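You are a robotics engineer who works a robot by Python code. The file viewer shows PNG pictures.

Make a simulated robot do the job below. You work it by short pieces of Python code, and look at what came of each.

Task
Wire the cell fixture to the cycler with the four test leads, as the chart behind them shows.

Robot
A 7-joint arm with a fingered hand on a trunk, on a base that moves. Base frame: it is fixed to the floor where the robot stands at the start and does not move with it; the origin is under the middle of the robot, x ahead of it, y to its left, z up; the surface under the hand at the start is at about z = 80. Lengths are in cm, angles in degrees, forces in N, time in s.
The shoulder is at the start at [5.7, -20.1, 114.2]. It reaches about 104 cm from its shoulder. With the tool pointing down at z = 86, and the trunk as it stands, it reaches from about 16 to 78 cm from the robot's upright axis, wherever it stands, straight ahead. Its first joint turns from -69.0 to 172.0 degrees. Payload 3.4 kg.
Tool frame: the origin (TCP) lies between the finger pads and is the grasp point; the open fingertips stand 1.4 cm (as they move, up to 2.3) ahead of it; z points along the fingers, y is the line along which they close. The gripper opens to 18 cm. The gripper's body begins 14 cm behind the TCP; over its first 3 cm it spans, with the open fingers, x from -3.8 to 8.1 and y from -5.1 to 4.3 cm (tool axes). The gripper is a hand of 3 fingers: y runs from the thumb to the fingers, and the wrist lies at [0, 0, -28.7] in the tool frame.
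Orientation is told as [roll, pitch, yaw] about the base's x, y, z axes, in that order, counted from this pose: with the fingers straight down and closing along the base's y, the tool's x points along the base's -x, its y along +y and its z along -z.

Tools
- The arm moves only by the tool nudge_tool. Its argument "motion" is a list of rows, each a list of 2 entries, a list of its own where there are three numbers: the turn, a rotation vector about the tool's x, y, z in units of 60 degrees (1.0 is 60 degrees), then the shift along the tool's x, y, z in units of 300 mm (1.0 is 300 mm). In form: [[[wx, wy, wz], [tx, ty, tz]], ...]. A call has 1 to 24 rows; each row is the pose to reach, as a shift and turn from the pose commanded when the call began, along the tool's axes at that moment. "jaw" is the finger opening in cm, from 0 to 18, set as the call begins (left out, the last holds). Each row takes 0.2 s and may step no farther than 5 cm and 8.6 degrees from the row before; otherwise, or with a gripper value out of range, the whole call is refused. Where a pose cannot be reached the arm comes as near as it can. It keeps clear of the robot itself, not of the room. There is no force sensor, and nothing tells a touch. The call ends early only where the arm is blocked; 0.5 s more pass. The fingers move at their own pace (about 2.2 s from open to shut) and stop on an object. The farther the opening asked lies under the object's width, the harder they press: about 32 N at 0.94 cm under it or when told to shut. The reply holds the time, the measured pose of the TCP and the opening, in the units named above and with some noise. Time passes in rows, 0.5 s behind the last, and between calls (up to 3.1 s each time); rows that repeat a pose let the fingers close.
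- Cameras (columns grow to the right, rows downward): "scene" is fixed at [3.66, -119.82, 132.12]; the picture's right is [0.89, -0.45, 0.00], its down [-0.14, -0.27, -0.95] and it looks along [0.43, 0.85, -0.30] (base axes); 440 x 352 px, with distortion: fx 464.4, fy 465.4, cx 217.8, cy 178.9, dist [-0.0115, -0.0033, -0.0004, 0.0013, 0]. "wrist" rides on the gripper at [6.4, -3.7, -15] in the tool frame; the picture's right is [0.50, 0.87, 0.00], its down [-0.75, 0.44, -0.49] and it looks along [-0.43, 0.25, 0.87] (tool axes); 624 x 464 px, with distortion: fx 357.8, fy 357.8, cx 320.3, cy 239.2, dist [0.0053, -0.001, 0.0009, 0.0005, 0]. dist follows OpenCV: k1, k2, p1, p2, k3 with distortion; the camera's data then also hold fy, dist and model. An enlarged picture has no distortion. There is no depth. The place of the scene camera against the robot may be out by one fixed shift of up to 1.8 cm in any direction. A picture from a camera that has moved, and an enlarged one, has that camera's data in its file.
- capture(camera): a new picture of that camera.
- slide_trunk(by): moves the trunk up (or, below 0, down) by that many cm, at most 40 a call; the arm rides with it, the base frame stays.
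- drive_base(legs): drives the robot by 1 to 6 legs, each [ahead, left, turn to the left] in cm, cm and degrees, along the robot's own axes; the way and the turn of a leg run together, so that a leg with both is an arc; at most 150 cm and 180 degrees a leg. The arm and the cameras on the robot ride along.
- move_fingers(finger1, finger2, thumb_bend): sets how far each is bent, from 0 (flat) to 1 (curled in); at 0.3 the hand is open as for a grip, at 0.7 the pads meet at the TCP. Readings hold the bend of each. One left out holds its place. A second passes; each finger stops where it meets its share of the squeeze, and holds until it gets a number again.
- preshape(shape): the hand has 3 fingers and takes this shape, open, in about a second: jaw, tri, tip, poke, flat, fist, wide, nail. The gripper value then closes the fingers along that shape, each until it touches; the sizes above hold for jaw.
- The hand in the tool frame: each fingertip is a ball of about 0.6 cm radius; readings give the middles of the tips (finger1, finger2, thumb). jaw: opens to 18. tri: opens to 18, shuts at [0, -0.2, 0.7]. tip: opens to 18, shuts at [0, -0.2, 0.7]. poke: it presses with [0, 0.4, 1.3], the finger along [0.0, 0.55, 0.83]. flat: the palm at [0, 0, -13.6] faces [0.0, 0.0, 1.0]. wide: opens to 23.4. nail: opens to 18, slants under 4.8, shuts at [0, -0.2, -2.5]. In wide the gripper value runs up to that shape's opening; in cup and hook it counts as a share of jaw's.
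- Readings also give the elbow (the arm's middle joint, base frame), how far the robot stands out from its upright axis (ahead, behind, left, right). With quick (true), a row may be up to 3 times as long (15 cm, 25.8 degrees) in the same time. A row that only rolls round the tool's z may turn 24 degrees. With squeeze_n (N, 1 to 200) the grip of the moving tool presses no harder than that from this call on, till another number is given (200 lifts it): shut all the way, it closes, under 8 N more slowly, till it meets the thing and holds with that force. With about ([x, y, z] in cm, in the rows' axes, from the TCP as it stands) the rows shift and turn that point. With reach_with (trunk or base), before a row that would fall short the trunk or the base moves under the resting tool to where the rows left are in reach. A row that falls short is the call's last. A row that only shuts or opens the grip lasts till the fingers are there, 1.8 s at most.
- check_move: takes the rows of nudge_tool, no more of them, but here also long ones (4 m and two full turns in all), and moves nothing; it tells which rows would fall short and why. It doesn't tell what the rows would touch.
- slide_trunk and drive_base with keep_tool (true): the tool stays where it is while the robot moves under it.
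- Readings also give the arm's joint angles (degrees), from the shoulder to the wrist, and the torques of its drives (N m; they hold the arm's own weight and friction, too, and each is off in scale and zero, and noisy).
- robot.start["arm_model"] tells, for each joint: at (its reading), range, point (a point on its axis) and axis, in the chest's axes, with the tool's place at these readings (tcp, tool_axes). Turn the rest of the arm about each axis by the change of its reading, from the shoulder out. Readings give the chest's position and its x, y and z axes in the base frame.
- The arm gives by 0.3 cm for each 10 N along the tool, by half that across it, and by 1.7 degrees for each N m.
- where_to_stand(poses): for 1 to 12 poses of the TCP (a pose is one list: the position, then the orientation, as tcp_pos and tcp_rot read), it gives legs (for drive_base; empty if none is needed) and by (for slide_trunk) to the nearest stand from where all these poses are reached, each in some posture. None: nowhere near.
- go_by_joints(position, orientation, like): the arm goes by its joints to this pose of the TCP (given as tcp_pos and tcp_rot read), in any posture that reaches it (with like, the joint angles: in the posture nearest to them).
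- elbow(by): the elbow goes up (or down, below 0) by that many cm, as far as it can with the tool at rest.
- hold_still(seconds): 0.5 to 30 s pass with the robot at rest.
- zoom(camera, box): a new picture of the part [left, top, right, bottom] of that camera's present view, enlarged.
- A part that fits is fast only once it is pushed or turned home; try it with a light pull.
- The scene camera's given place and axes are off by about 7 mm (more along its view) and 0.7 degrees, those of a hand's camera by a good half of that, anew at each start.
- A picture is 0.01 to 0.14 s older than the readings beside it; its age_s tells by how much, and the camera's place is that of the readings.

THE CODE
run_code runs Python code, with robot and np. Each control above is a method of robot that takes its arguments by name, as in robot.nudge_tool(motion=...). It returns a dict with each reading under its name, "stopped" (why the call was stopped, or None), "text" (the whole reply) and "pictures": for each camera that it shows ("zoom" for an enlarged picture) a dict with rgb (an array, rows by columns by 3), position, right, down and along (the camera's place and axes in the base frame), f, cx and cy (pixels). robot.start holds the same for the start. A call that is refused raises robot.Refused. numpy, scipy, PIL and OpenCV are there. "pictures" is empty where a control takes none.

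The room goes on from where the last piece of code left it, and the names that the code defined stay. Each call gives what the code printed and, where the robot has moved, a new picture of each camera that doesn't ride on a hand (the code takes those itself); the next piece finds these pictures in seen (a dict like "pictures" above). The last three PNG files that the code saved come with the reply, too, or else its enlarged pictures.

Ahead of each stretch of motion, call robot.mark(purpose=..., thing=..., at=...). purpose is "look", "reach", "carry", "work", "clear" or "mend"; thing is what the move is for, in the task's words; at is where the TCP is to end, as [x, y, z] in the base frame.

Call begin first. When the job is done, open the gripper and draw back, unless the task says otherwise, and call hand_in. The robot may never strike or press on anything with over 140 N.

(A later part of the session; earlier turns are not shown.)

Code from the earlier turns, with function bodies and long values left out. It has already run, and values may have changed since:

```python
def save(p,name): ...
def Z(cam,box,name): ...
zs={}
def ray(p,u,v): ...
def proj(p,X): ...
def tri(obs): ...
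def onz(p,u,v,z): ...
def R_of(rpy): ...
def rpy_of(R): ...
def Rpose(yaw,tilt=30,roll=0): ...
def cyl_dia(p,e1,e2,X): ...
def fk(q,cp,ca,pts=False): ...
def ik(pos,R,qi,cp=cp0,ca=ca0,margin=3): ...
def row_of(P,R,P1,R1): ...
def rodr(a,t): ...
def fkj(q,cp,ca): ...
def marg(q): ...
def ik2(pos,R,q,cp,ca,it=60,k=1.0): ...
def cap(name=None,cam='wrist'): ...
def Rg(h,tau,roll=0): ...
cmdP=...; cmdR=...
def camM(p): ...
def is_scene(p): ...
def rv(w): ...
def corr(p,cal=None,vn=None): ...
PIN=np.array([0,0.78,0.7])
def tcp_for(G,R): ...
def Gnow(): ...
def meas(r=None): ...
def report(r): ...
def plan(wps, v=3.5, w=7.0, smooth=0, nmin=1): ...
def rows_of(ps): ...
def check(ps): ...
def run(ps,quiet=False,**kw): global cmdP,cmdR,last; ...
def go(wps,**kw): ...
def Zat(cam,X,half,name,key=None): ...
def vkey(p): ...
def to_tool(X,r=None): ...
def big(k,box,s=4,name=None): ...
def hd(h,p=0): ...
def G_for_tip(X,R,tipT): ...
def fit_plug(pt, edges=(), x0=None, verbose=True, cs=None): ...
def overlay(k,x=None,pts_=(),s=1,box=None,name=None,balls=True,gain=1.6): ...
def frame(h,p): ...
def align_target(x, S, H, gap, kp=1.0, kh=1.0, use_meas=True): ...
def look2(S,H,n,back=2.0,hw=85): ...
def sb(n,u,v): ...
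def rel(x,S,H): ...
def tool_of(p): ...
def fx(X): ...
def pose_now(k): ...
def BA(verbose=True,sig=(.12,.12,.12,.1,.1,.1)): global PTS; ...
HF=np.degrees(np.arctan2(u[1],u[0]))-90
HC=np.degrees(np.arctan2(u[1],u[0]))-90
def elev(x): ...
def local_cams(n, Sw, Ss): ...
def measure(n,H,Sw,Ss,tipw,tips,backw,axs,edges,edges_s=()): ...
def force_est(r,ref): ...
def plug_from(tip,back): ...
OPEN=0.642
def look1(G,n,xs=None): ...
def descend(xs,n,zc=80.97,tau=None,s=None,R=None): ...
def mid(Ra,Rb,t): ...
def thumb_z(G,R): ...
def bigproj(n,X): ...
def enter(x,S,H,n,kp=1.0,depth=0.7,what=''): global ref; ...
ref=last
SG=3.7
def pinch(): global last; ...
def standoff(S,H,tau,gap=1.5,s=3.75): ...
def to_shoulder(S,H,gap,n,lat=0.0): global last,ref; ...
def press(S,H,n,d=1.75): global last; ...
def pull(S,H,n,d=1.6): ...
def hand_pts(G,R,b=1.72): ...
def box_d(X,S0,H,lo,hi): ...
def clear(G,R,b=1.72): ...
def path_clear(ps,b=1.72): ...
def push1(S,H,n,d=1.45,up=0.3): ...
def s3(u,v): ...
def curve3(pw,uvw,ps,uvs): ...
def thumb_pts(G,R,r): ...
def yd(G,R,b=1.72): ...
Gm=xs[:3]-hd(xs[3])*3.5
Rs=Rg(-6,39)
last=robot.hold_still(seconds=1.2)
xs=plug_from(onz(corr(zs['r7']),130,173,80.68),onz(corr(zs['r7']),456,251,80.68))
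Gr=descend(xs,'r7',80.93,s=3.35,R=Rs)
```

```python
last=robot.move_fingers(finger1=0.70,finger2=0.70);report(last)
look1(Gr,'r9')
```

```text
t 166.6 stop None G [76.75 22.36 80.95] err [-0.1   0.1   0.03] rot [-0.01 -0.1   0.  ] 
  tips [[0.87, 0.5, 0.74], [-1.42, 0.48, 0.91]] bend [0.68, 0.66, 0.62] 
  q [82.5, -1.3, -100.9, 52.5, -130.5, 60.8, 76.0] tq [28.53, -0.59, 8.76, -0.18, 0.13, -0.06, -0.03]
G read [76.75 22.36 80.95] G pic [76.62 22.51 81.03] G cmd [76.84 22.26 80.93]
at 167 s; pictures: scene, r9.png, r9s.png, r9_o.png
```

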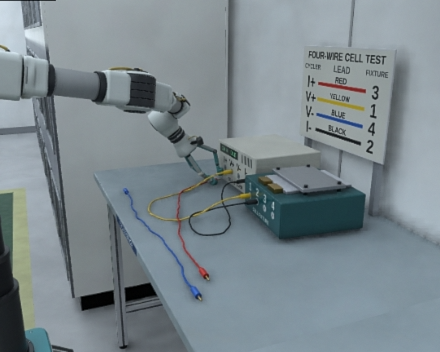

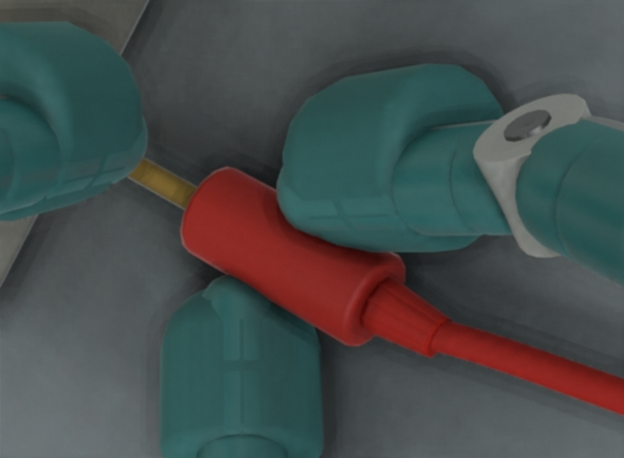

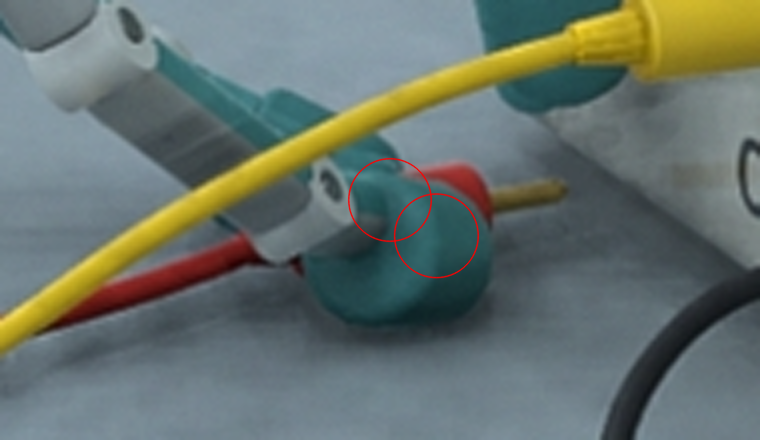

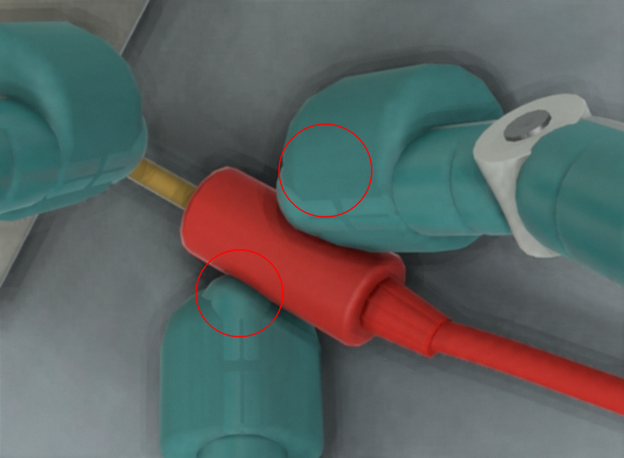

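```python
robot.mark(purpose='mend',thing='red lead, left plug',at=tcp_for([69,24.5,81],Rg(10,38)).tolist())
go([(Gnow()+[-1,0.3,0.25],cmdR),([70,24.2,81.15],Rg(10,38)),([69,24.5,80.95],Rg(12,38))],v=1.6,w=4,smooth=0.3)
look1(Gnow(),'r10')
```

```text
t 168.6 stop None G [68.82 24.5  81.05] err [-0.17 -0.01  0.1 ] rot [ 0.33  0.38 -0.1 ] 
  tips [[0.82, 0.67, 0.8], [-1.45, 0.58, 0.93]] bend [0.69, 0.65, 0.62] 
  q [85.5, 8.2, -104.1, 75.4, -130.4, 56.7, 73.0] tq [26.49, 0.28, 10.52, 0.7, 0.34, 0.06, -0.02]
G read [68.82 24.5  81.05] G pic [68.77 24.63 81.04] G cmd [69.   24.5  80.95]
at 169 s; pictures: scene, r10.png, r10s.png, r10_o.png
```

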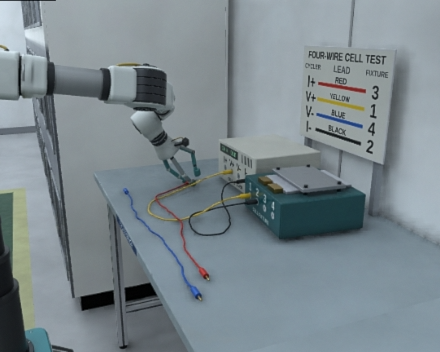

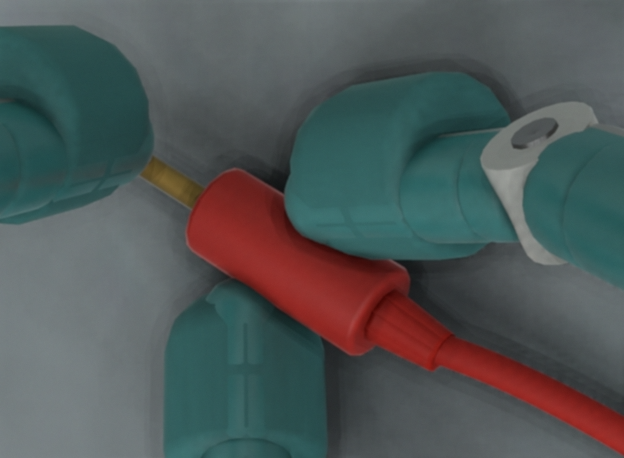

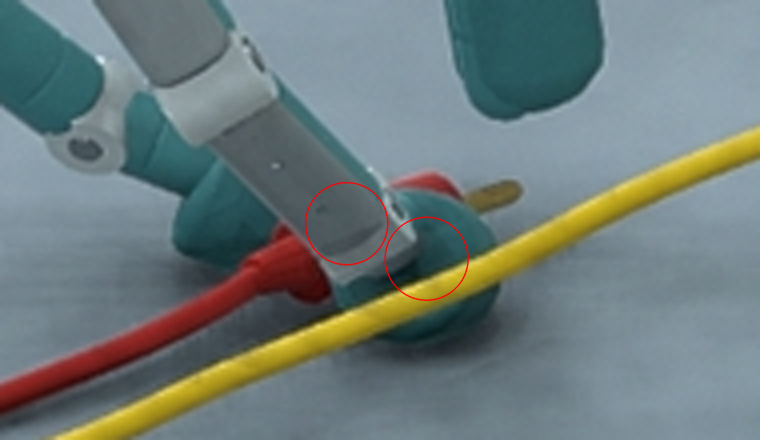

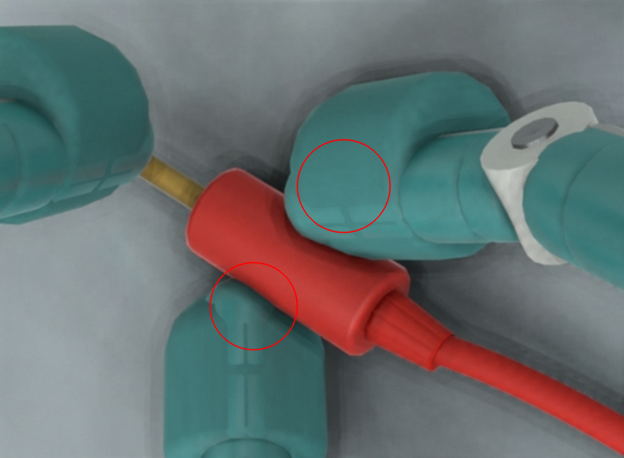

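```python
last=robot.move_fingers(finger1=OPEN,finger2=OPEN,thumb_bend=0.0);report(last);print(last['fingertips'])
look1(Gnow(),'r11')
```

```text
t 170.0 stop None G [68.83 24.46 81.05] err [-0.17 -0.05  0.1 ] rot [ 0.22 -0.06 -0.1 ] 
  tips [[1.69, 1.0, 0.83], [-1.68, 1.04, 0.67]] bend [0.64, 0.64, 0.38] 
  q [85.5, 8.1, -104.3, 75.6, -131.0, 56.9, 73.5] tq [26.35, -0.17, 9.85, 0.37, 0.23, 0.01, -0.06]
[[1.69, 1.0, 0.83], [-1.68, 1.04, 0.67], [-0.03, -6.57, 0.96]]
G read [68.83 24.46 81.05] G pic [68.88 24.57 80.94] G cmd [69.   24.5  80.95]
at 170 s; pictures: scene, r11.png, r11s.png, r11_o.png
```

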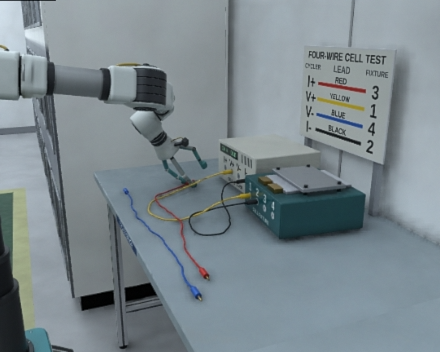

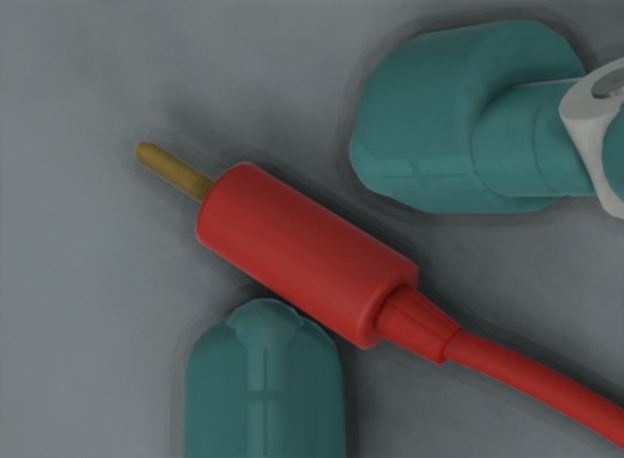

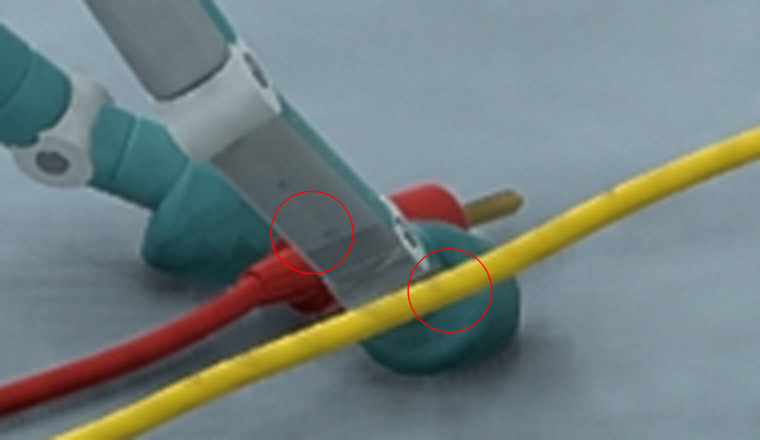

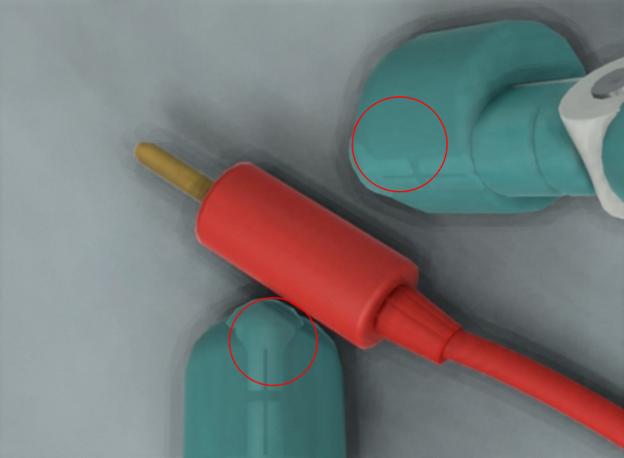

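```python
xs=plug_from(onz(corr(zs['r11']),139,149,80.65),onz(corr(zs['r11']),453,345,80.65));print(xs)
P,R_=tool_of(zs['r11']);Gp=P+R_@PIN
Gr=xs[:3]-hd(xs[3])*3.7;Gc=Gnow()+(Gr-Gp);Gc[2]=80.88;print(Gc-Gnow())
go([(Gc,Rg(xs[3],38))],v=0.8,w=2,nmin=7,squeeze_n=12);print(last['fingertips'])
look1(Gr,'r12')
```

```text
[72.02 26.15 80.63 21.78  0.  ]
[-0.3   0.21 -0.07]
t 172.0 stop None G [68.73 24.64 80.88] err [ 0.04 -0.06 -0.  ] rot [ 0.07  0.35 -0.08] 
  tips [[1.61, 0.94, 0.66], [-1.68, 1.04, 0.67]] bend [0.64, 0.64, 0.09] 
  q [85.6, 11.5, -104.8, 76.6, -127.3, 49.4, 62.0] tq [26.4, 0.84, 11.35, 0.17, 0.33, -0.11, 0.0]
[[1.61, 0.94, 0.66], [-1.68, 1.04, 0.67], [-0.02, -13.19, -1.13]]
G read [68.73 24.64 80.88] G pic [68.56 24.72 80.89] G cmd [68.7  24.71 80.88]
at 172 s; pictures: scene, r12.png, r12s.png, r12_o.png
```

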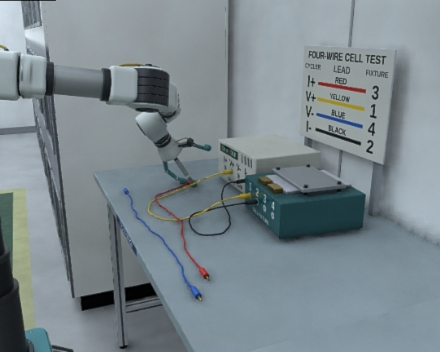

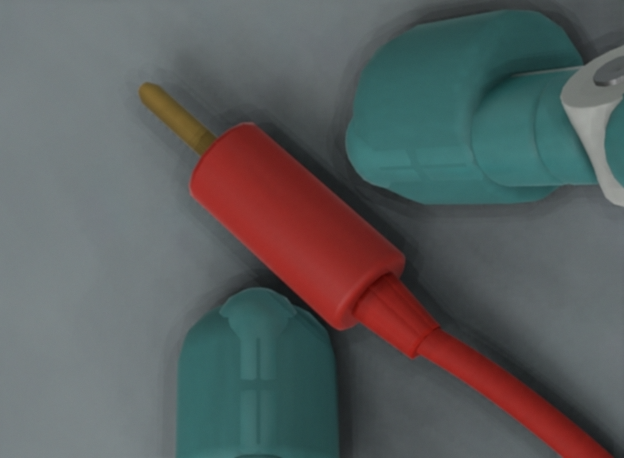

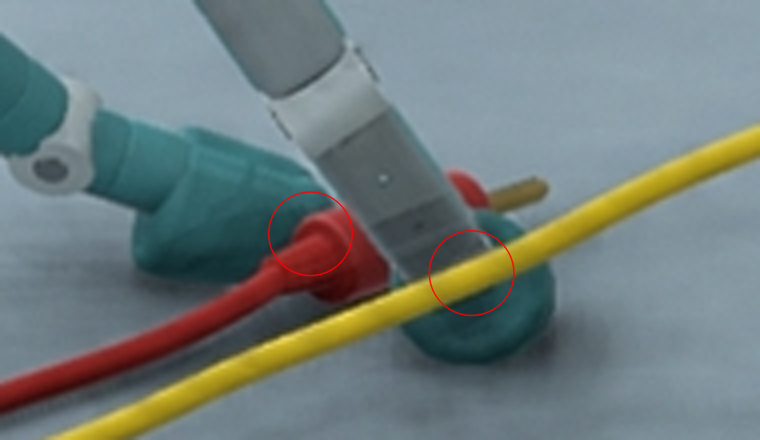

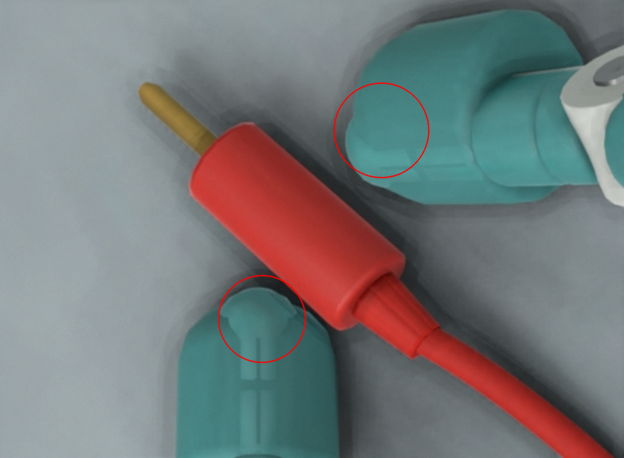

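```python
last=robot.hold_still(seconds=0.5);print(last['fingertips']);assert last['fingertips'][2][1]<-13.6
S=PTS['I+'];H=HC;Gt,Rt_=standoff(S,H,36.5,gap=1.3,s=3.6);R0_=cmdR.copy()
wps=[(Gnow()+[0,0,1.2],cmdR),([69,23.5,85.8],mid(R0_,Rt_,0.5)),([72,21.7,86.3],Rt_),(Gt,Rt_)]
ps=plan(wps,v=1.4,w=4,smooth=0.5);print(len(ps),path_clear(ps,1.1),check(ps))
assert min(path_clear(ps,1.1).values())>0.8
pinch()
robot.mark(purpose='carry',thing='red lead, left plug, to cycler I+',at=tcp_for(Gt,Rt_).tolist())
run(ps)
look2(S,H,'r13',3.0,100)
```

```text
[[1.61, 0.94, 0.66], [-1.68, 1.04, 0.67], [0.02, -13.85, -1.45]]
12 {'f1': 4.0, 'f2': 4.0, 'thumb': 1.0, 'cam': 11.6, 'palm': 11.9} every row is in reach
t 173.8 stop None G [68.75 24.65 80.87] err [ 0.06 -0.06 -0.01] rot [ 0.17  0.39 -0.08] 
  tips [[1.32, 0.58, 0.96], [-0.91, 0.44, 0.91]] bend [0.66, 0.68, 0.0] 
  q [85.6, 11.5, -104.7, 76.6, -127.3, 49.4, 62.1] tq [26.94, 0.18, 10.39, 0.9, 0.28, -0.08, -0.01]
t 176.8 stop None G [75.72 21.48 85.97] err [-0.07  0.26 -0.  ] rot [ 0.02  0.2  -0.11] 
  tips [[1.18, 0.95, 1.02], [-0.91, 0.44, 0.91]] bend [0.66, 0.68, 0.0] 
  q [87.6, 2.7, -99.8, 59.0, -124.1, 64.6, 73.0] tq [28.29, 0.92, 9.03, -0.3, 0.15, -0.09, -0.03]
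box (129, 122, 319, 232) S wrist [191.57 126.14] S scene big [564.39 203.53]
at 177 s; pictures: scene, r13s.png, r13.png
```

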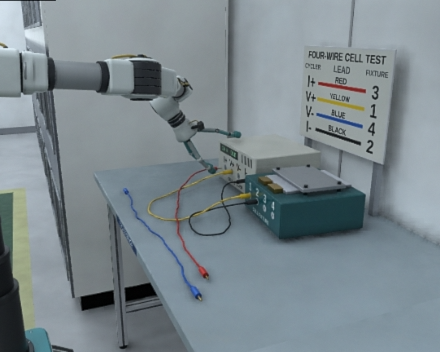

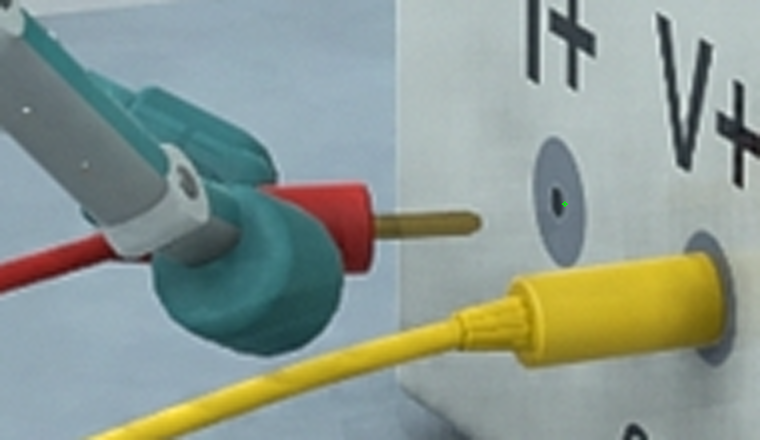

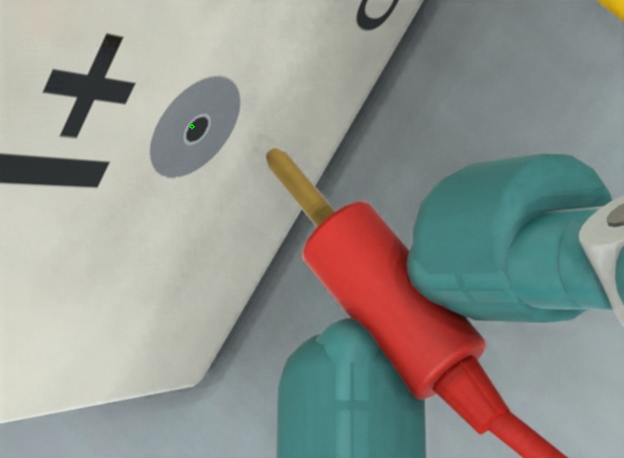

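```python
S,x=measure('r13',H,(197,129),(557,203),(271,151),(482,222),(498,423),[(373,227),(105,246)],[(305,258),(414,397),(367,203),(483,338)],[(362,184),(362,273)])
g,R_=align_target(x,S,H,0.7,1.0,1.0,False);print(rpy_of(R_),clear(g+hd(H)*2.5,R_,1.1))
```

```text
tip [79.03 20.37 85.82] heading -14.8 pitch 0.1 rms 0.018
gap 1.46 left -0.54 up 0.02  dyaw -9.9 pitch 0.1
  ball along 3.24 left -0.93 up -0.20
  ball along 3.25 left 1.19 up 0.19
[-36.4   -0.02  95.05] {'f1': np.float64(0.6), 'f2': np.float64(1.0), 'thumb': np.float64(1.0), 'cam': np.float64(8.4), 'palm': np.float64(9.1)}
at 177 s; pictures: none, as the robot has not moved
```

```python
go([(g,R_)],v=0.6,w=2.5)
look2(S,H,'r14',3.0,100)
```

```text
t 178.1 stop None G [76.59 21.12 86.1 ] err [0.1  0.   0.14] rot [-0.13  0.19 -0.05] 
  tips [[1.18, 0.95, 1.02], [-0.91, 0.44, 0.91]] bend [0.66, 0.68, 0.0] 
  q [87.2, 6.7, -99.1, 60.8, -121.6, 58.2, 61.6] tq [27.82, 0.72, 10.12, 0.17, 0.39, -0.19, -0.02]
box (127, 122, 317, 232) S wrist [204.36  97.81] S scene big [565.28 203.21]
at 178 s; pictures: scene, r14s.png, r14.png
```

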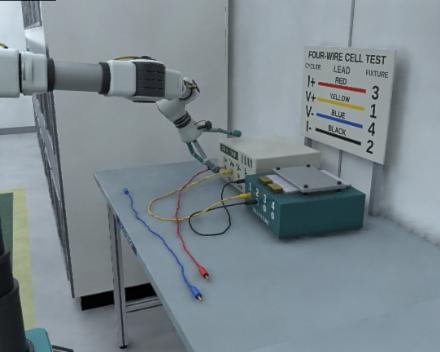

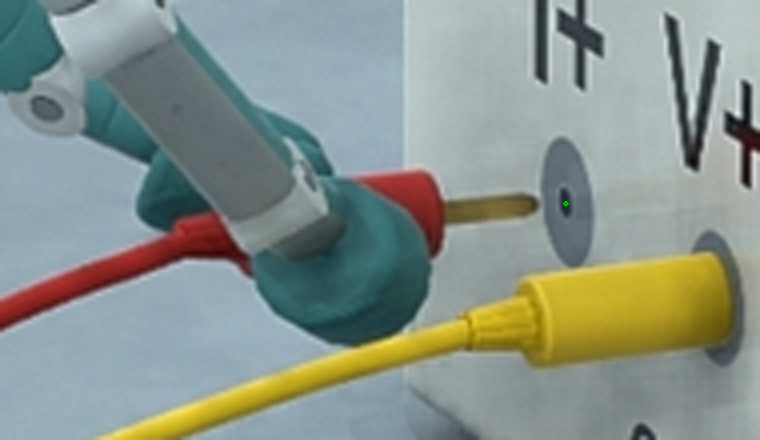

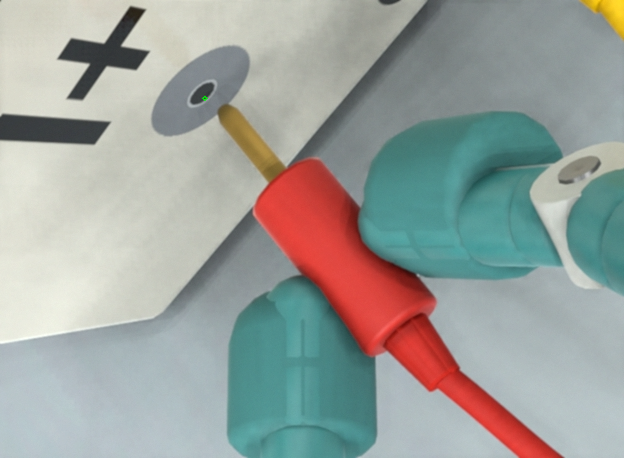

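```python
S,x=measure('r14',H,(202,93),(565,203),(222,107),(539,205),(447,380),[(444,211),(178,235)],[(255,214),(364,354),(320,159),(435,296)],[(430,170),(437,257)])
```

```text
tip [80.03 20.66 85.88] heading -4.5 pitch -1.8 rms 0.017
gap 0.49 left -0.15 up 0.07  dyaw 0.4 pitch -1.8
  ball along 3.21 left -0.97 up -0.24
  ball along 3.22 left 1.15 up 0.15
at 178 s; pictures: none, as the robot has not moved
```

```python
def enter(x,S,H,n,kp=1.0,depth=0.6,what='',g0=0.45):
    global ref
    robot.mark(purpose='work',thing=what,at=(cmdP+hd(H)*(1.8-(x[:3]-S)@hd(H))).tolist())
    ref=last
    g1,R1=align_target(x,S,H,g0,kp,1,False);g2,_=align_target(x,S,H,-depth,kp,1,False)
    go([(g1,R1),(g2,R1)],v=0.28,w=2.5);print('F',force_est(last,ref))
    look2(S,H,n,2.5,100)
enter(x,S,H,'r15',0.0,what='red lead, left plug, into cycler I+',g0=0.35)
```

```text
t 179.4 stop None G [77.52 21.2  85.85] err [-0.07  0.01 -0.04] rot [-0.13  0.19  0.42] 
  tips [[1.18, 0.95, 1.02], [-0.91, 0.44, 0.91]] bend [0.66, 0.68, 0.0] 
  q [86.7, 5.7, -98.6, 57.8, -121.0, 57.3, 59.5] tq [28.46, -0.1, 9.53, -0.23, 0.32, -0.29, -0.04]
F [ 0.72  0.24 -0.22]
box (129, 124, 319, 234) S wrist [218.1  114.56] S scene big [535.78 206.98]
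at 179 s; pictures: scene, r15s.png, r15.png
```

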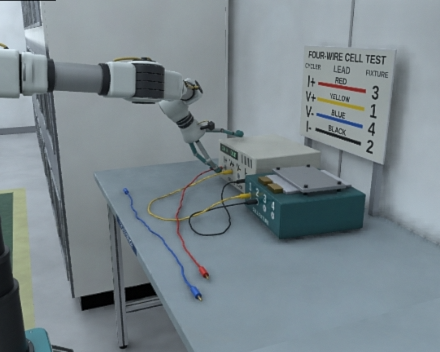

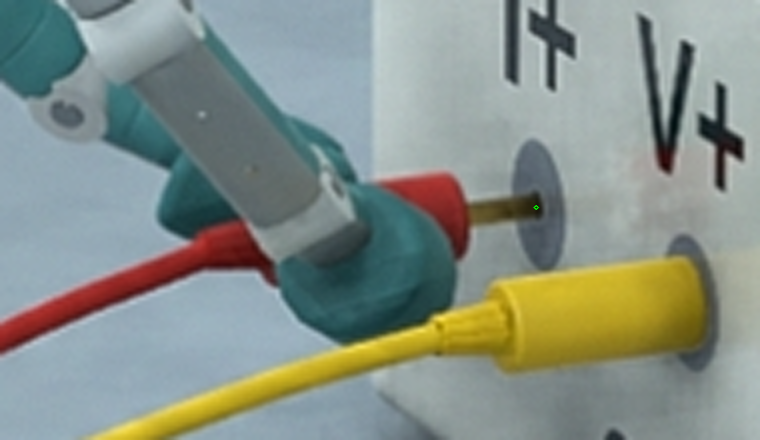

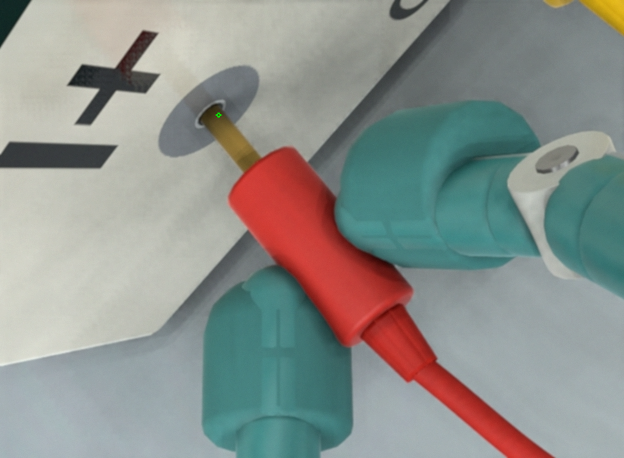

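```python
def push1(S,H,n,d=1.45,up=0.3,sq=20):
    go([(Gnow()+hd(H)*0.7+[0,0,up*0.7],cmdR),(Gnow()+hd(H)*d+[0,0,up],cmdR)],v=0.3,squeeze_n=sq);print('F',force_est(last,ref))
    look2(S,H,n,2.5,100)
push1(S,H,'r16',1.4,0.22,16)
```

```text
t 181.0 stop None G [78.65 21.18 86.18] err [-0.33  0.11  0.06] rot [-0.18  0.69  0.32] 
  tips [[1.19, 1.37, 1.0], [-0.82, 0.71, 0.91]] bend [0.65, 0.68, 0.0] 
  q [86.4, 4.5, -97.7, 53.9, -119.6, 56.7, 56.2] tq [31.13, 0.18, 10.13, -1.39, -0.52, -1.08, -0.03]
F [5.26 1.04 0.93]
box (129, 124, 319, 234) S wrist [217.38 113.29] S scene big [535.78 206.98]
at 181 s; pictures: scene, r16s.png, r16.png
```

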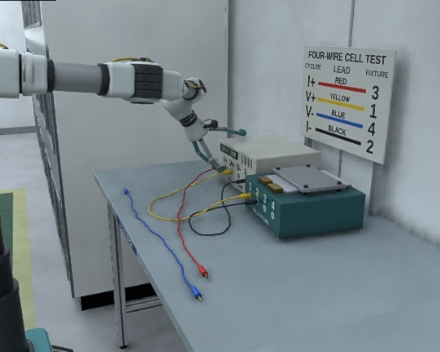

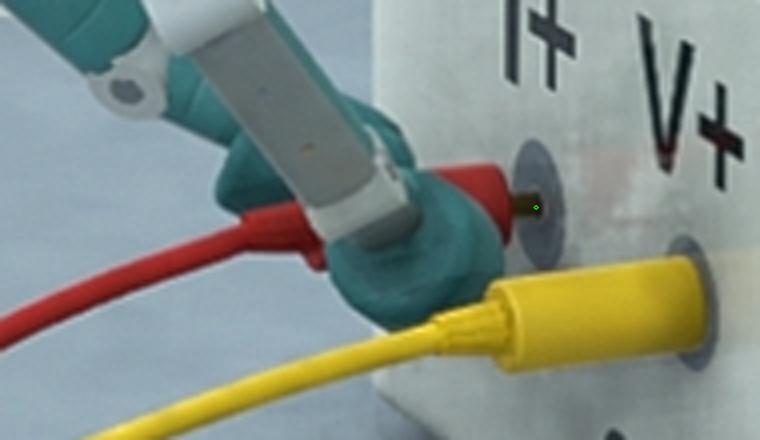

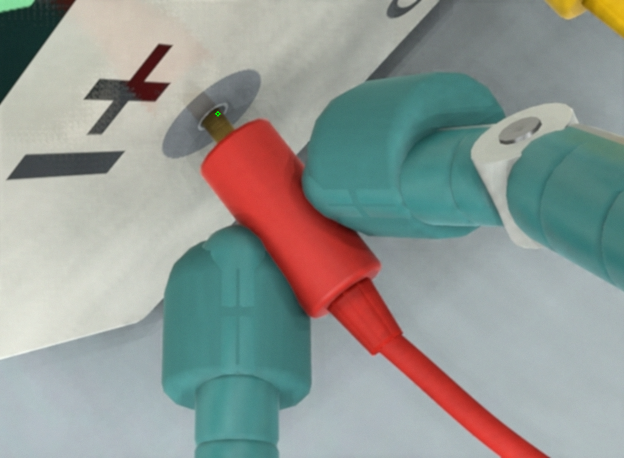

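```python
print(S,PTS['I+']);Sm=(S+PTS['I+'])/2
to_shoulder(Sm,H,0.62,'r17')
```

```text
[80.53 20.77 85.81] [80.67 20.8  85.78]
t 183.9 stop None G [75.97 21.29 85.69] err [0.05 0.11 0.1 ] rot [-0.19  0.12 -0.01] 
  tips [[1.61, 1.01, 0.82], [-1.69, 1.1, 0.75]] bend [0.64, 0.64, 0.0] 
  q [87.3, 2.6, -99.7, 58.3, -124.4, 64.3, 72.4] tq [28.97, 0.0, 9.59, -0.14, 0.34, 0.12, -0.06]
box (128, 122, 318, 232) S wrist [188.13 121.6 ] S scene big [564.84 203.37]
G read [75.97 21.29 85.69] G pic [75.88 21.32 85.67] G cmd [75.92 21.18 85.59]
at 184 s; pictures: scene, r17s.png, r17.png
```

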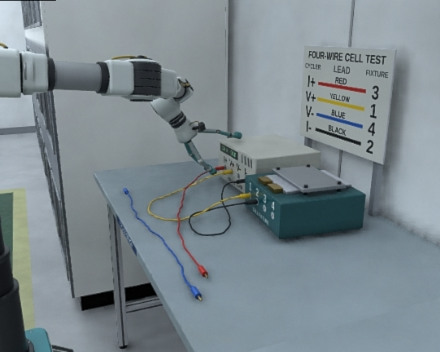

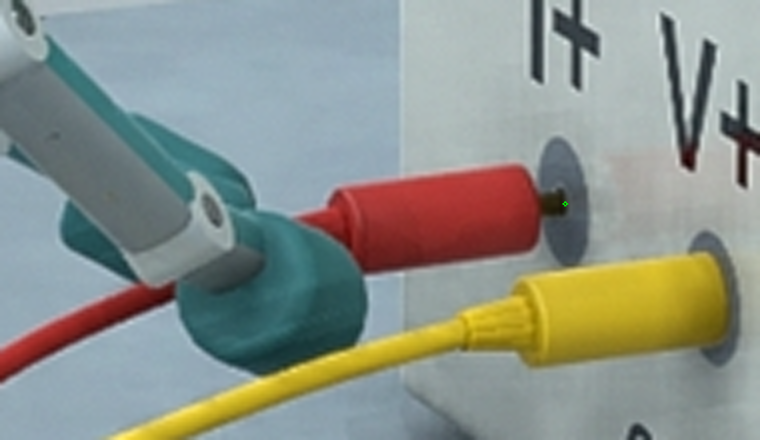

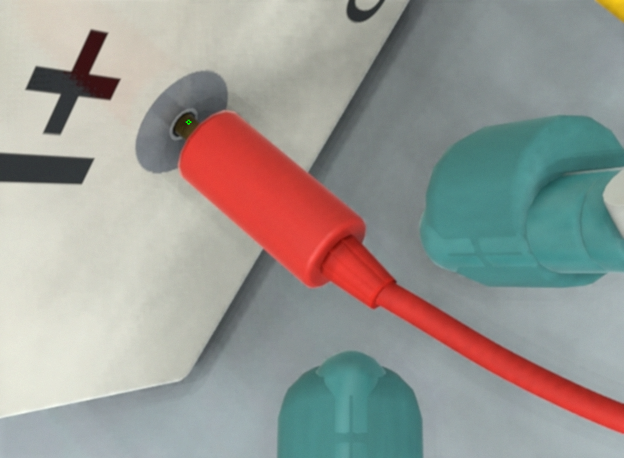

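```python
def press(S,H,n,d=1.75):
    global last
    last=robot.move_fingers(finger1=0.70,finger2=0.70);report(last)
    go([(Gnow()+hd(H)*d+[0,0,0.05],cmdR)],v=0.35,squeeze_n=20);print('F',force_est(last,ref))
    look2(S,H,n,3.0,100)
press(Sm,H,'r18',1.9)
```

```text
t 185.2 stop None G [75.93 21.28 85.71] err [0.01 0.1  0.12] rot [-0.19  0.12 -0.01] 
  tips [[0.5, 0.22, 0.68], [-0.65, 0.24, 0.67]] bend [0.7, 0.7, 0.0] 
  q [87.3, 2.7, -99.7, 58.4, -124.3, 64.4, 72.4] tq [29.42, 0.81, 9.76, -0.63, -0.06, -0.09, -0.05]
t 187.2 stop None G [77.25 21.1  85.76] err [-0.55  0.08  0.11] rot [ 0.04  0.5  -0.11] 
  tips [[0.67, 0.39, 0.77], [-0.17, -1.05, 0.47]] bend [0.69, 0.73, 0.0] 
  q [86.6, 1.5, -98.8, 53.7, -123.2, 62.9, 68.9] tq [30.98, 1.72, 8.85, -2.19, -1.66, -1.77, -0.01]
F [12.73  2.95 -3.95]
box (128, 122, 318, 232) S wrist [183.54 116.63] S scene big [564.84 203.37]
at 187 s; pictures: scene, r18s.png, r18.png
```

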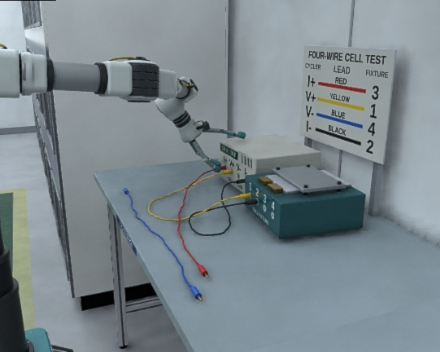

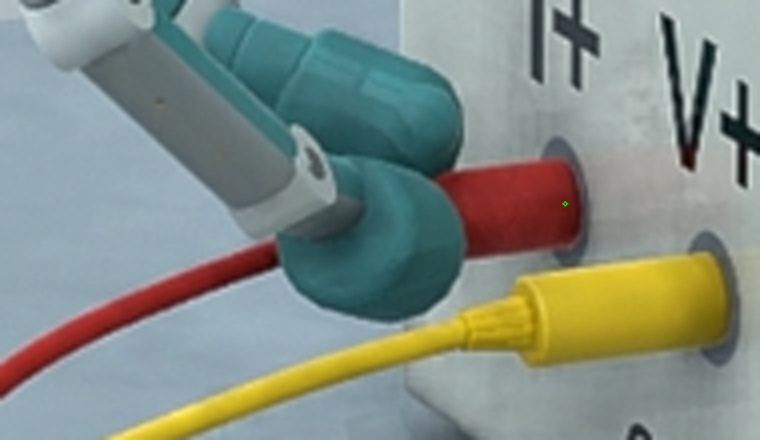

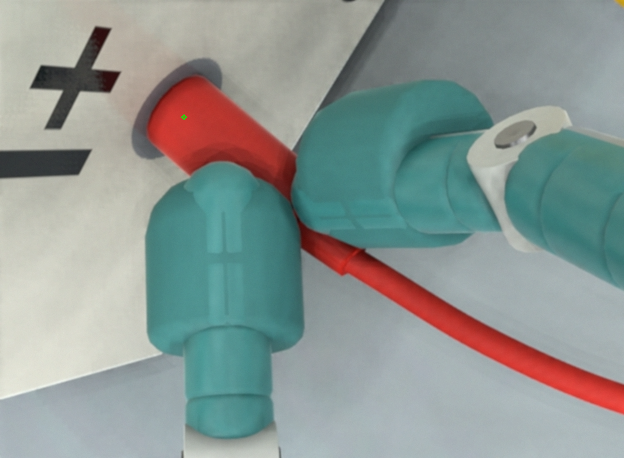

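```python
pull(Sm,H,'r19',1.6)
zs['ov4']=Z('scene',[165,235,245,305],'ov4.png')
```

```text
t 188.8 stop None G [76.15 21.21 85.64] err [-0.07  0.05  0.  ] rot [-0.01 -0.09  0.09] 
  tips [[0.35, -0.55, 0.63], [-1.66, -0.16, 0.98]] bend [0.72, 0.66, 0.0] 
  q [87.1, 2.5, -99.5, 57.9, -124.5, 64.0, 72.2] tq [27.92, 0.48, 8.9, 0.29, 0.27, -0.2, -0.01]
F [ 1.64  1.   -2.3 ]
box (128, 122, 318, 232) S wrist [188.01 120.43] S scene big [564.84 203.37]
at 189 s; pictures: scene, r19s.png, r19.png, ov4.png
```

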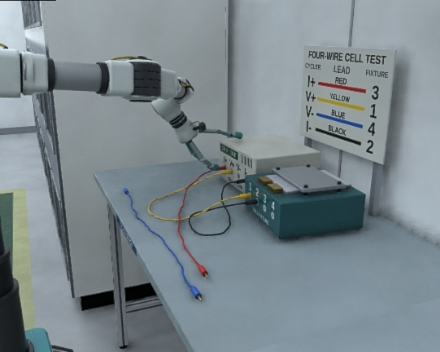

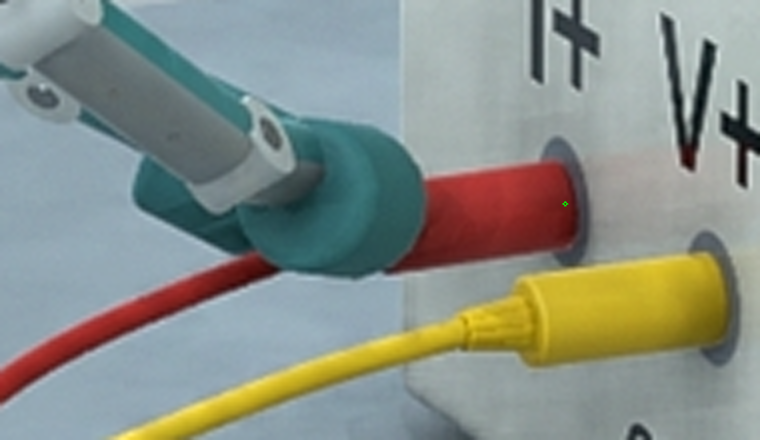

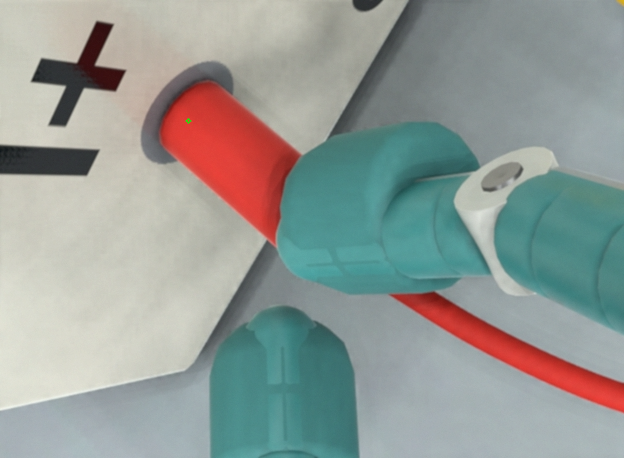

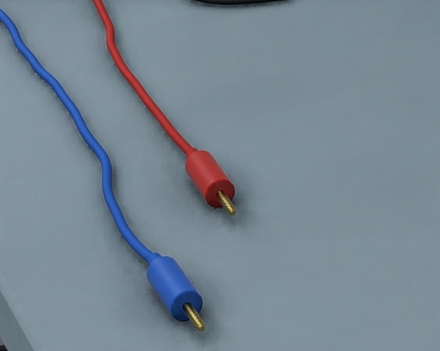

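```python
RR=plug_from(onz(corr(zs['ov4']),234,212,80.66),onz(corr(zs['ov4']),192,152,80.66))
BR=plug_from(onz(corr(zs['ov4']),202,329,80.66),onz(corr(zs['ov4']),154,256,80.66));print(RR,BR)
xs=RR;Rs=Rg(xs[3],33);Gr=xs[:3]-hd(xs[3])*SG;Gr[2]=80.92
robot.mark(purpose='clear',thing='red lead, left plug',at=(cmdP+[-0.7,0,2.5]).tolist())
go([(Gnow()+[-0.7,0,2.5],cmdR)],v=1.3,squeeze_n=20)
last=robot.move_fingers(finger1=OPEN,finger2=OPEN);print(last['fingertips'])
wps=[([68,15,92],Rg(-12,36)),([54,-10,92],Rg(-55,34)),([47,-29,87.5],Rg(xs[3]+6,33)),(Gr+[0,0,2.2],Rs)]
ps=plan(wps,v=4.2,w=8,smooth=0.7);print(len(ps),path_clear(ps),check(ps))
assert min(path_clear(ps).values())>0.9
robot.mark(purpose='reach',thing='red lead, right plug',at=tcp_for(Gr,Rs).tolist())
run(ps,squeeze_n=12)
look1(Gr,'r20',xs)
```

```text
[ 44.52 -38.31  80.63 -96.99   0.  ] [ 39.27 -46.08  80.63 -95.82   0.  ]
t 189.7 stop None G [75.51 21.3  88.12] err [-0.01  0.14 -0.02] rot [ 0.1  -0.   -0.01] 
  tips [[0.16, -0.5, 0.56], [-0.6, 0.29, 0.77]] bend [0.72, 0.7, 0.0] 
  q [89.1, 3.8, -98.8, 61.1, -123.6, 66.2, 72.7] tq [28.77, 0.68, 9.32, 0.19, 0.3, 0.07, -0.04]
[[1.74, 0.89, 0.75], [-1.68, 0.98, 0.67], [0.02, -13.85, -1.45]]
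18 {'f1': 5.9, 'f2': 5.8, 'thumb': 3.8, 'cam': 14.7, 'palm': 14.9} every row is in reach
t 194.8 stop None G [ 44.98 -34.77  82.82] err [ 0.02 -0.13 -0.3 ] rot [ 0.04  0.3  -0.01] 
  tips [[1.75, 1.04, 0.7], [-1.68, 0.98, 0.67]] bend [0.64, 0.64, 0.0] 
  q [89.7, 64.1, -107.1, 101.0, -118.0, 95.8, 137.6] tq [17.66, 2.02, 9.77, 0.95, 0.41, 0.38, 0.04]
G read [ 44.98 -34.77  82.82] G pic [ 44.9  -34.62  82.83] G cmd [ 44.97 -34.64  83.12]
at 195 s; pictures: scene, r20.png, r20s.png, r20_o.png
```

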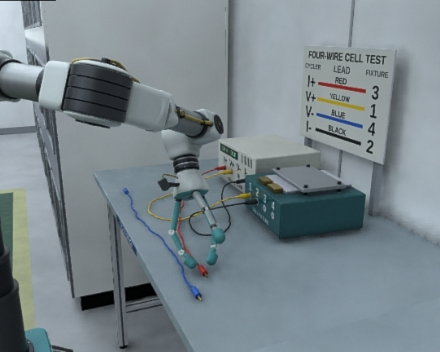

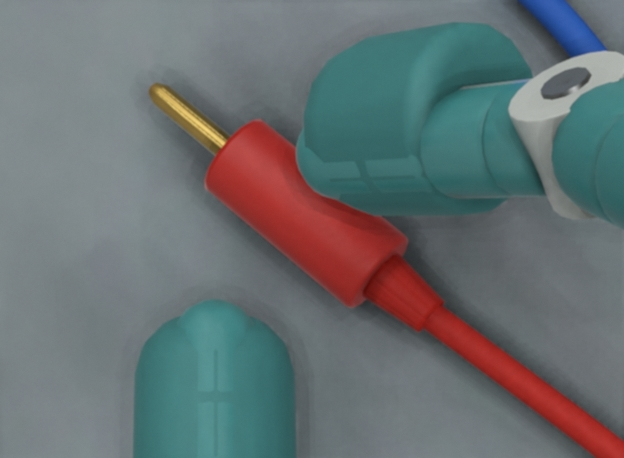

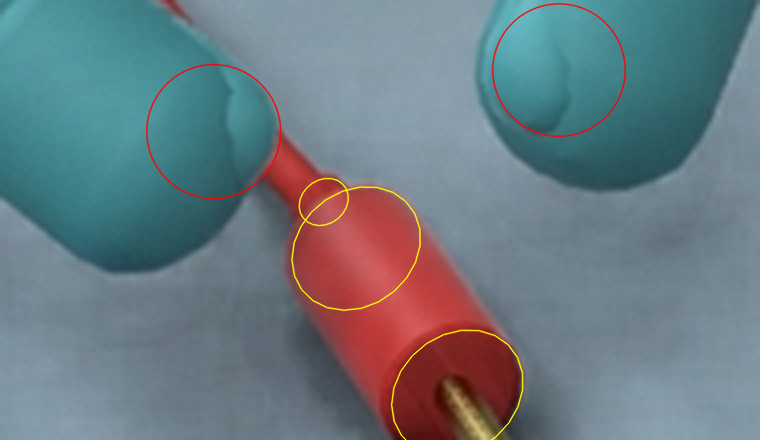

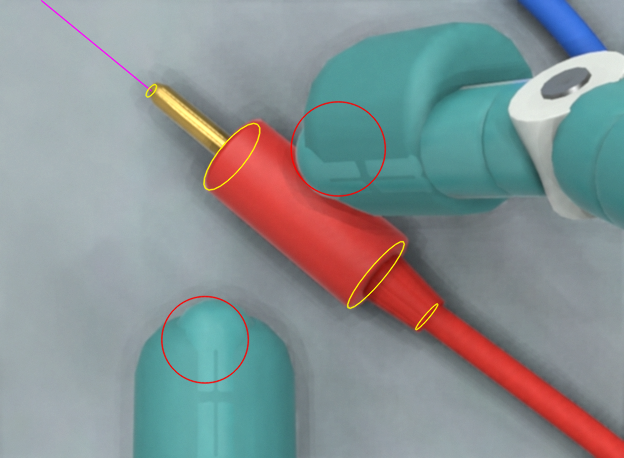

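```python
xs=plug_from(onz(corr(zs['r20']),153,88,80.65),onz(corr(zs['r20']),432,316,80.65));print(xs)
Gr=descend(xs,'r20',81.13)
look1(Gr,'r21',xs)
```

```text
[ 44.46 -38.28  80.63 -96.91   0.  ]
plug mid [ 44.9  -34.61  80.63] to [ 44.97 -34.63  81.13]
t 195.9 stop None G [ 45.   -34.77  81.19] err [ 0.03 -0.14  0.06] rot [-0.2   0.02 -0.09] 
  tips [[1.75, 1.04, 0.7], [-1.68, 0.98, 0.67]] bend [0.64, 0.64, 0.0] 
  q [89.4, 63.0, -109.2, 100.0, -118.3, 93.6, 138.9] tq [17.72, 0.64, 9.69, 0.85, 0.28, 0.36, 0.07]
G read [ 45.   -34.77  81.19] G pic [ 44.93 -34.71  81.09] G cmd [ 44.97 -34.63  81.13]
at 196 s; pictures: scene, r21.png, r21s.png, r21_o.png
```

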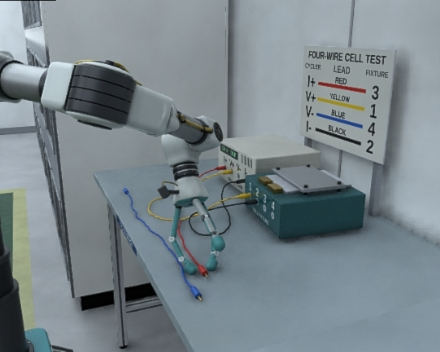

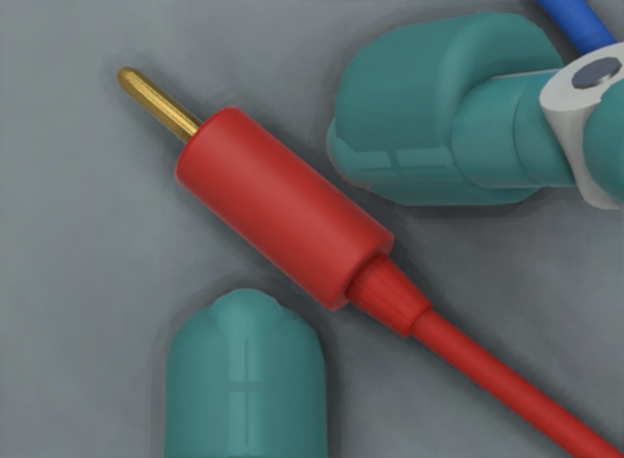

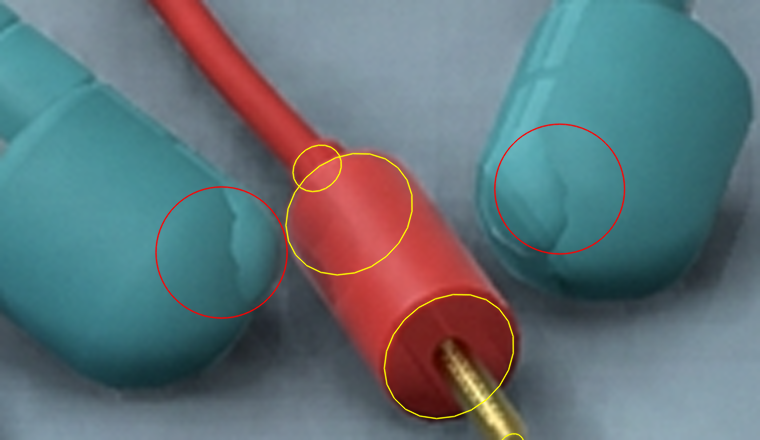

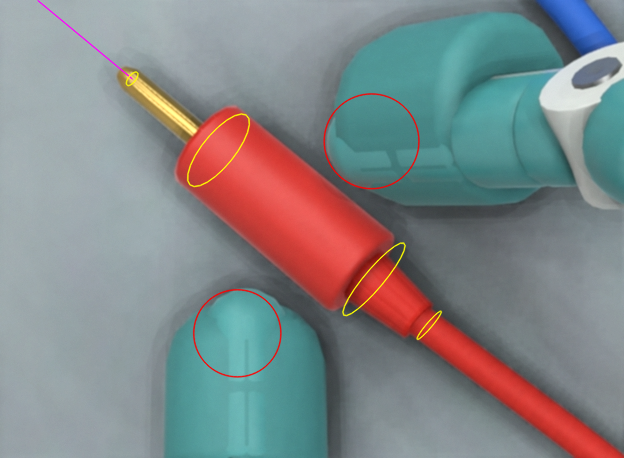

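```python
go([(Gnow()+[0.06,-0.05,-0.27],cmdR)],v=0.15)
look1(Gr,'r22',xs)
```

```text
t 196.8 stop None G [ 45.02 -34.57  80.76] err [-0.01  0.11 -0.1 ] rot [-0.2   0.02 -0.09] 
  tips [[1.75, 0.92, 0.72], [-1.68, 0.98, 0.67]] bend [0.64, 0.64, 0.0] 
  q [89.1, 62.9, -109.3, 99.9, -118.5, 93.3, 139.1] tq [17.49, 0.82, 9.41, 0.54, 0.53, 0.27, 0.01]
G read [ 45.02 -34.57  80.76] G pic [ 44.92 -34.64  80.79] G cmd [ 45.03 -34.68  80.86]
at 197 s; pictures: scene, r22.png, r22s.png, r22_o.png
```

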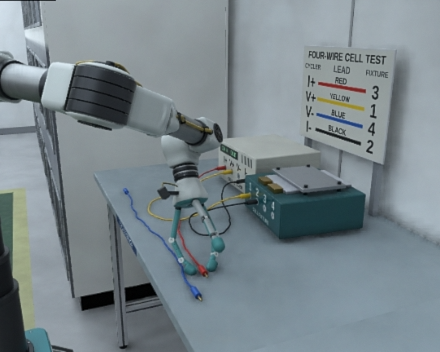

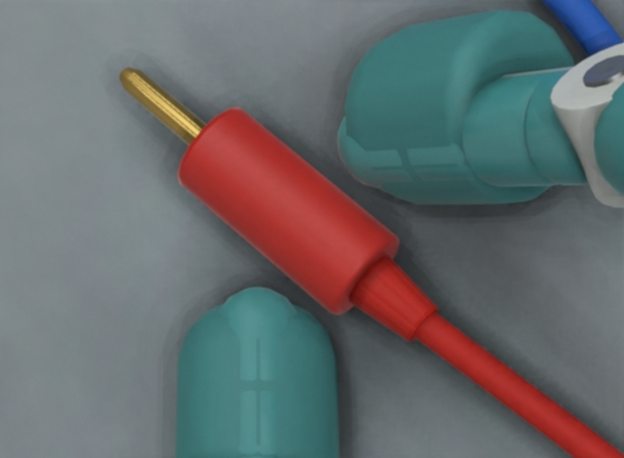

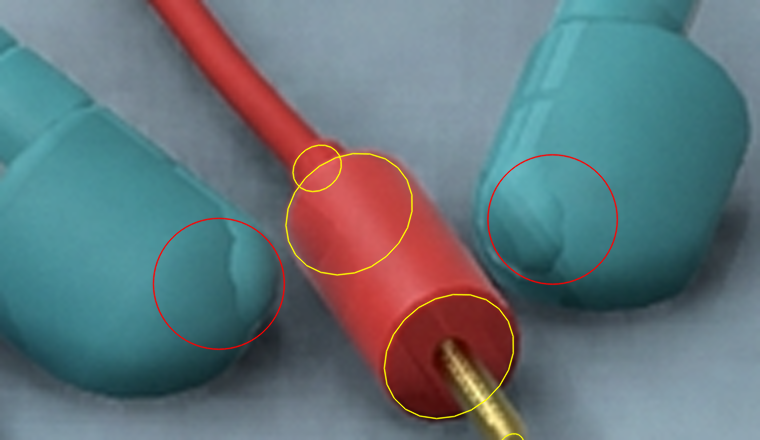

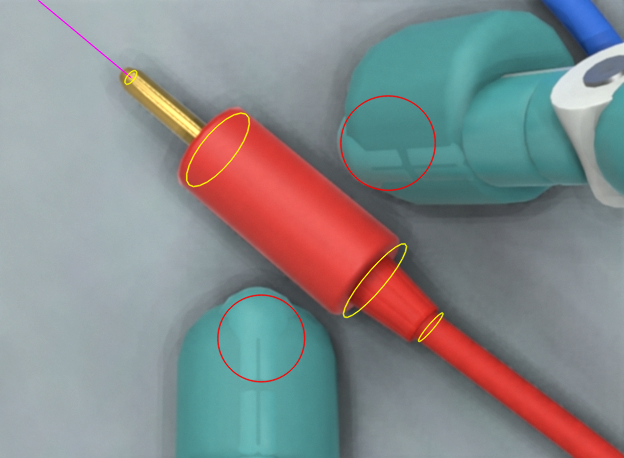

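```python
S=PTS['f3'];H=HF;Gt,Rt_=standoff(S,H,32,gap=1.4);R0_=cmdR.copy()
wps=[(Gnow()+[0,0,1.2],cmdR),([47.5,-34,85],mid(R0_,Rt_,0.15)),([54,-28,87],mid(R0_,Rt_,0.6)),([61,-19.5,87],mid(R0_,Rt_,0.97)),(Gt-hd(H)*1.5+[0,0,0.3],Rt_),(Gt,Rt_)]
ps=plan(wps,v=2.0,w=6,smooth=0.7);print(len(ps),path_clear(ps,1.1),check(ps))
assert min(path_clear(ps,1.1).values())>0.8
pinch()
robot.mark(purpose='carry',thing='red lead, right plug, to fixture socket 3',at=tcp_for(Gt,Rt_).tolist())
run(ps)
look2(S,H,'r23',3.0,100)
```

```text
19 {'f1': 4.2, 'f2': 4.2, 'thumb': 1.5, 'cam': 14.0, 'palm': 14.1} every row is in reach
t 198.2 stop None G [ 44.98 -34.54  80.81] err [-0.05  0.14 -0.05] rot [-0.1   0.01  0.01] 
  tips [[0.51, 0.23, 0.67], [-1.69, 0.56, 0.92]] bend [0.7, 0.65, 0.0] 
  q [89.1, 62.9, -109.3, 100.0, -118.4, 93.4, 139.1] tq [18.1, 1.81, 9.49, 0.6, 0.31, 0.0, 0.05]
t 202.6 stop None G [ 65.88 -18.48  85.86] err [-0.31 -0.03  0.04] rot [-0.1   0.02 -0.16] 
  tips [[0.65, 0.24, 0.67], [-1.24, 0.72, 0.93]] bend [0.7, 0.66, 0.0] 
  q [95.9, 56.2, -109.2, 96.3, -119.5, 55.9, 63.1] tq [20.71, 0.54, 10.94, 0.4, 0.2, -0.07, 0.02]
box (126, 125, 316, 235) S wrist [183.28 124.95] S scene big [626.59 196.09]
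at 203 s; pictures: scene, r23s.png, r23.png
```

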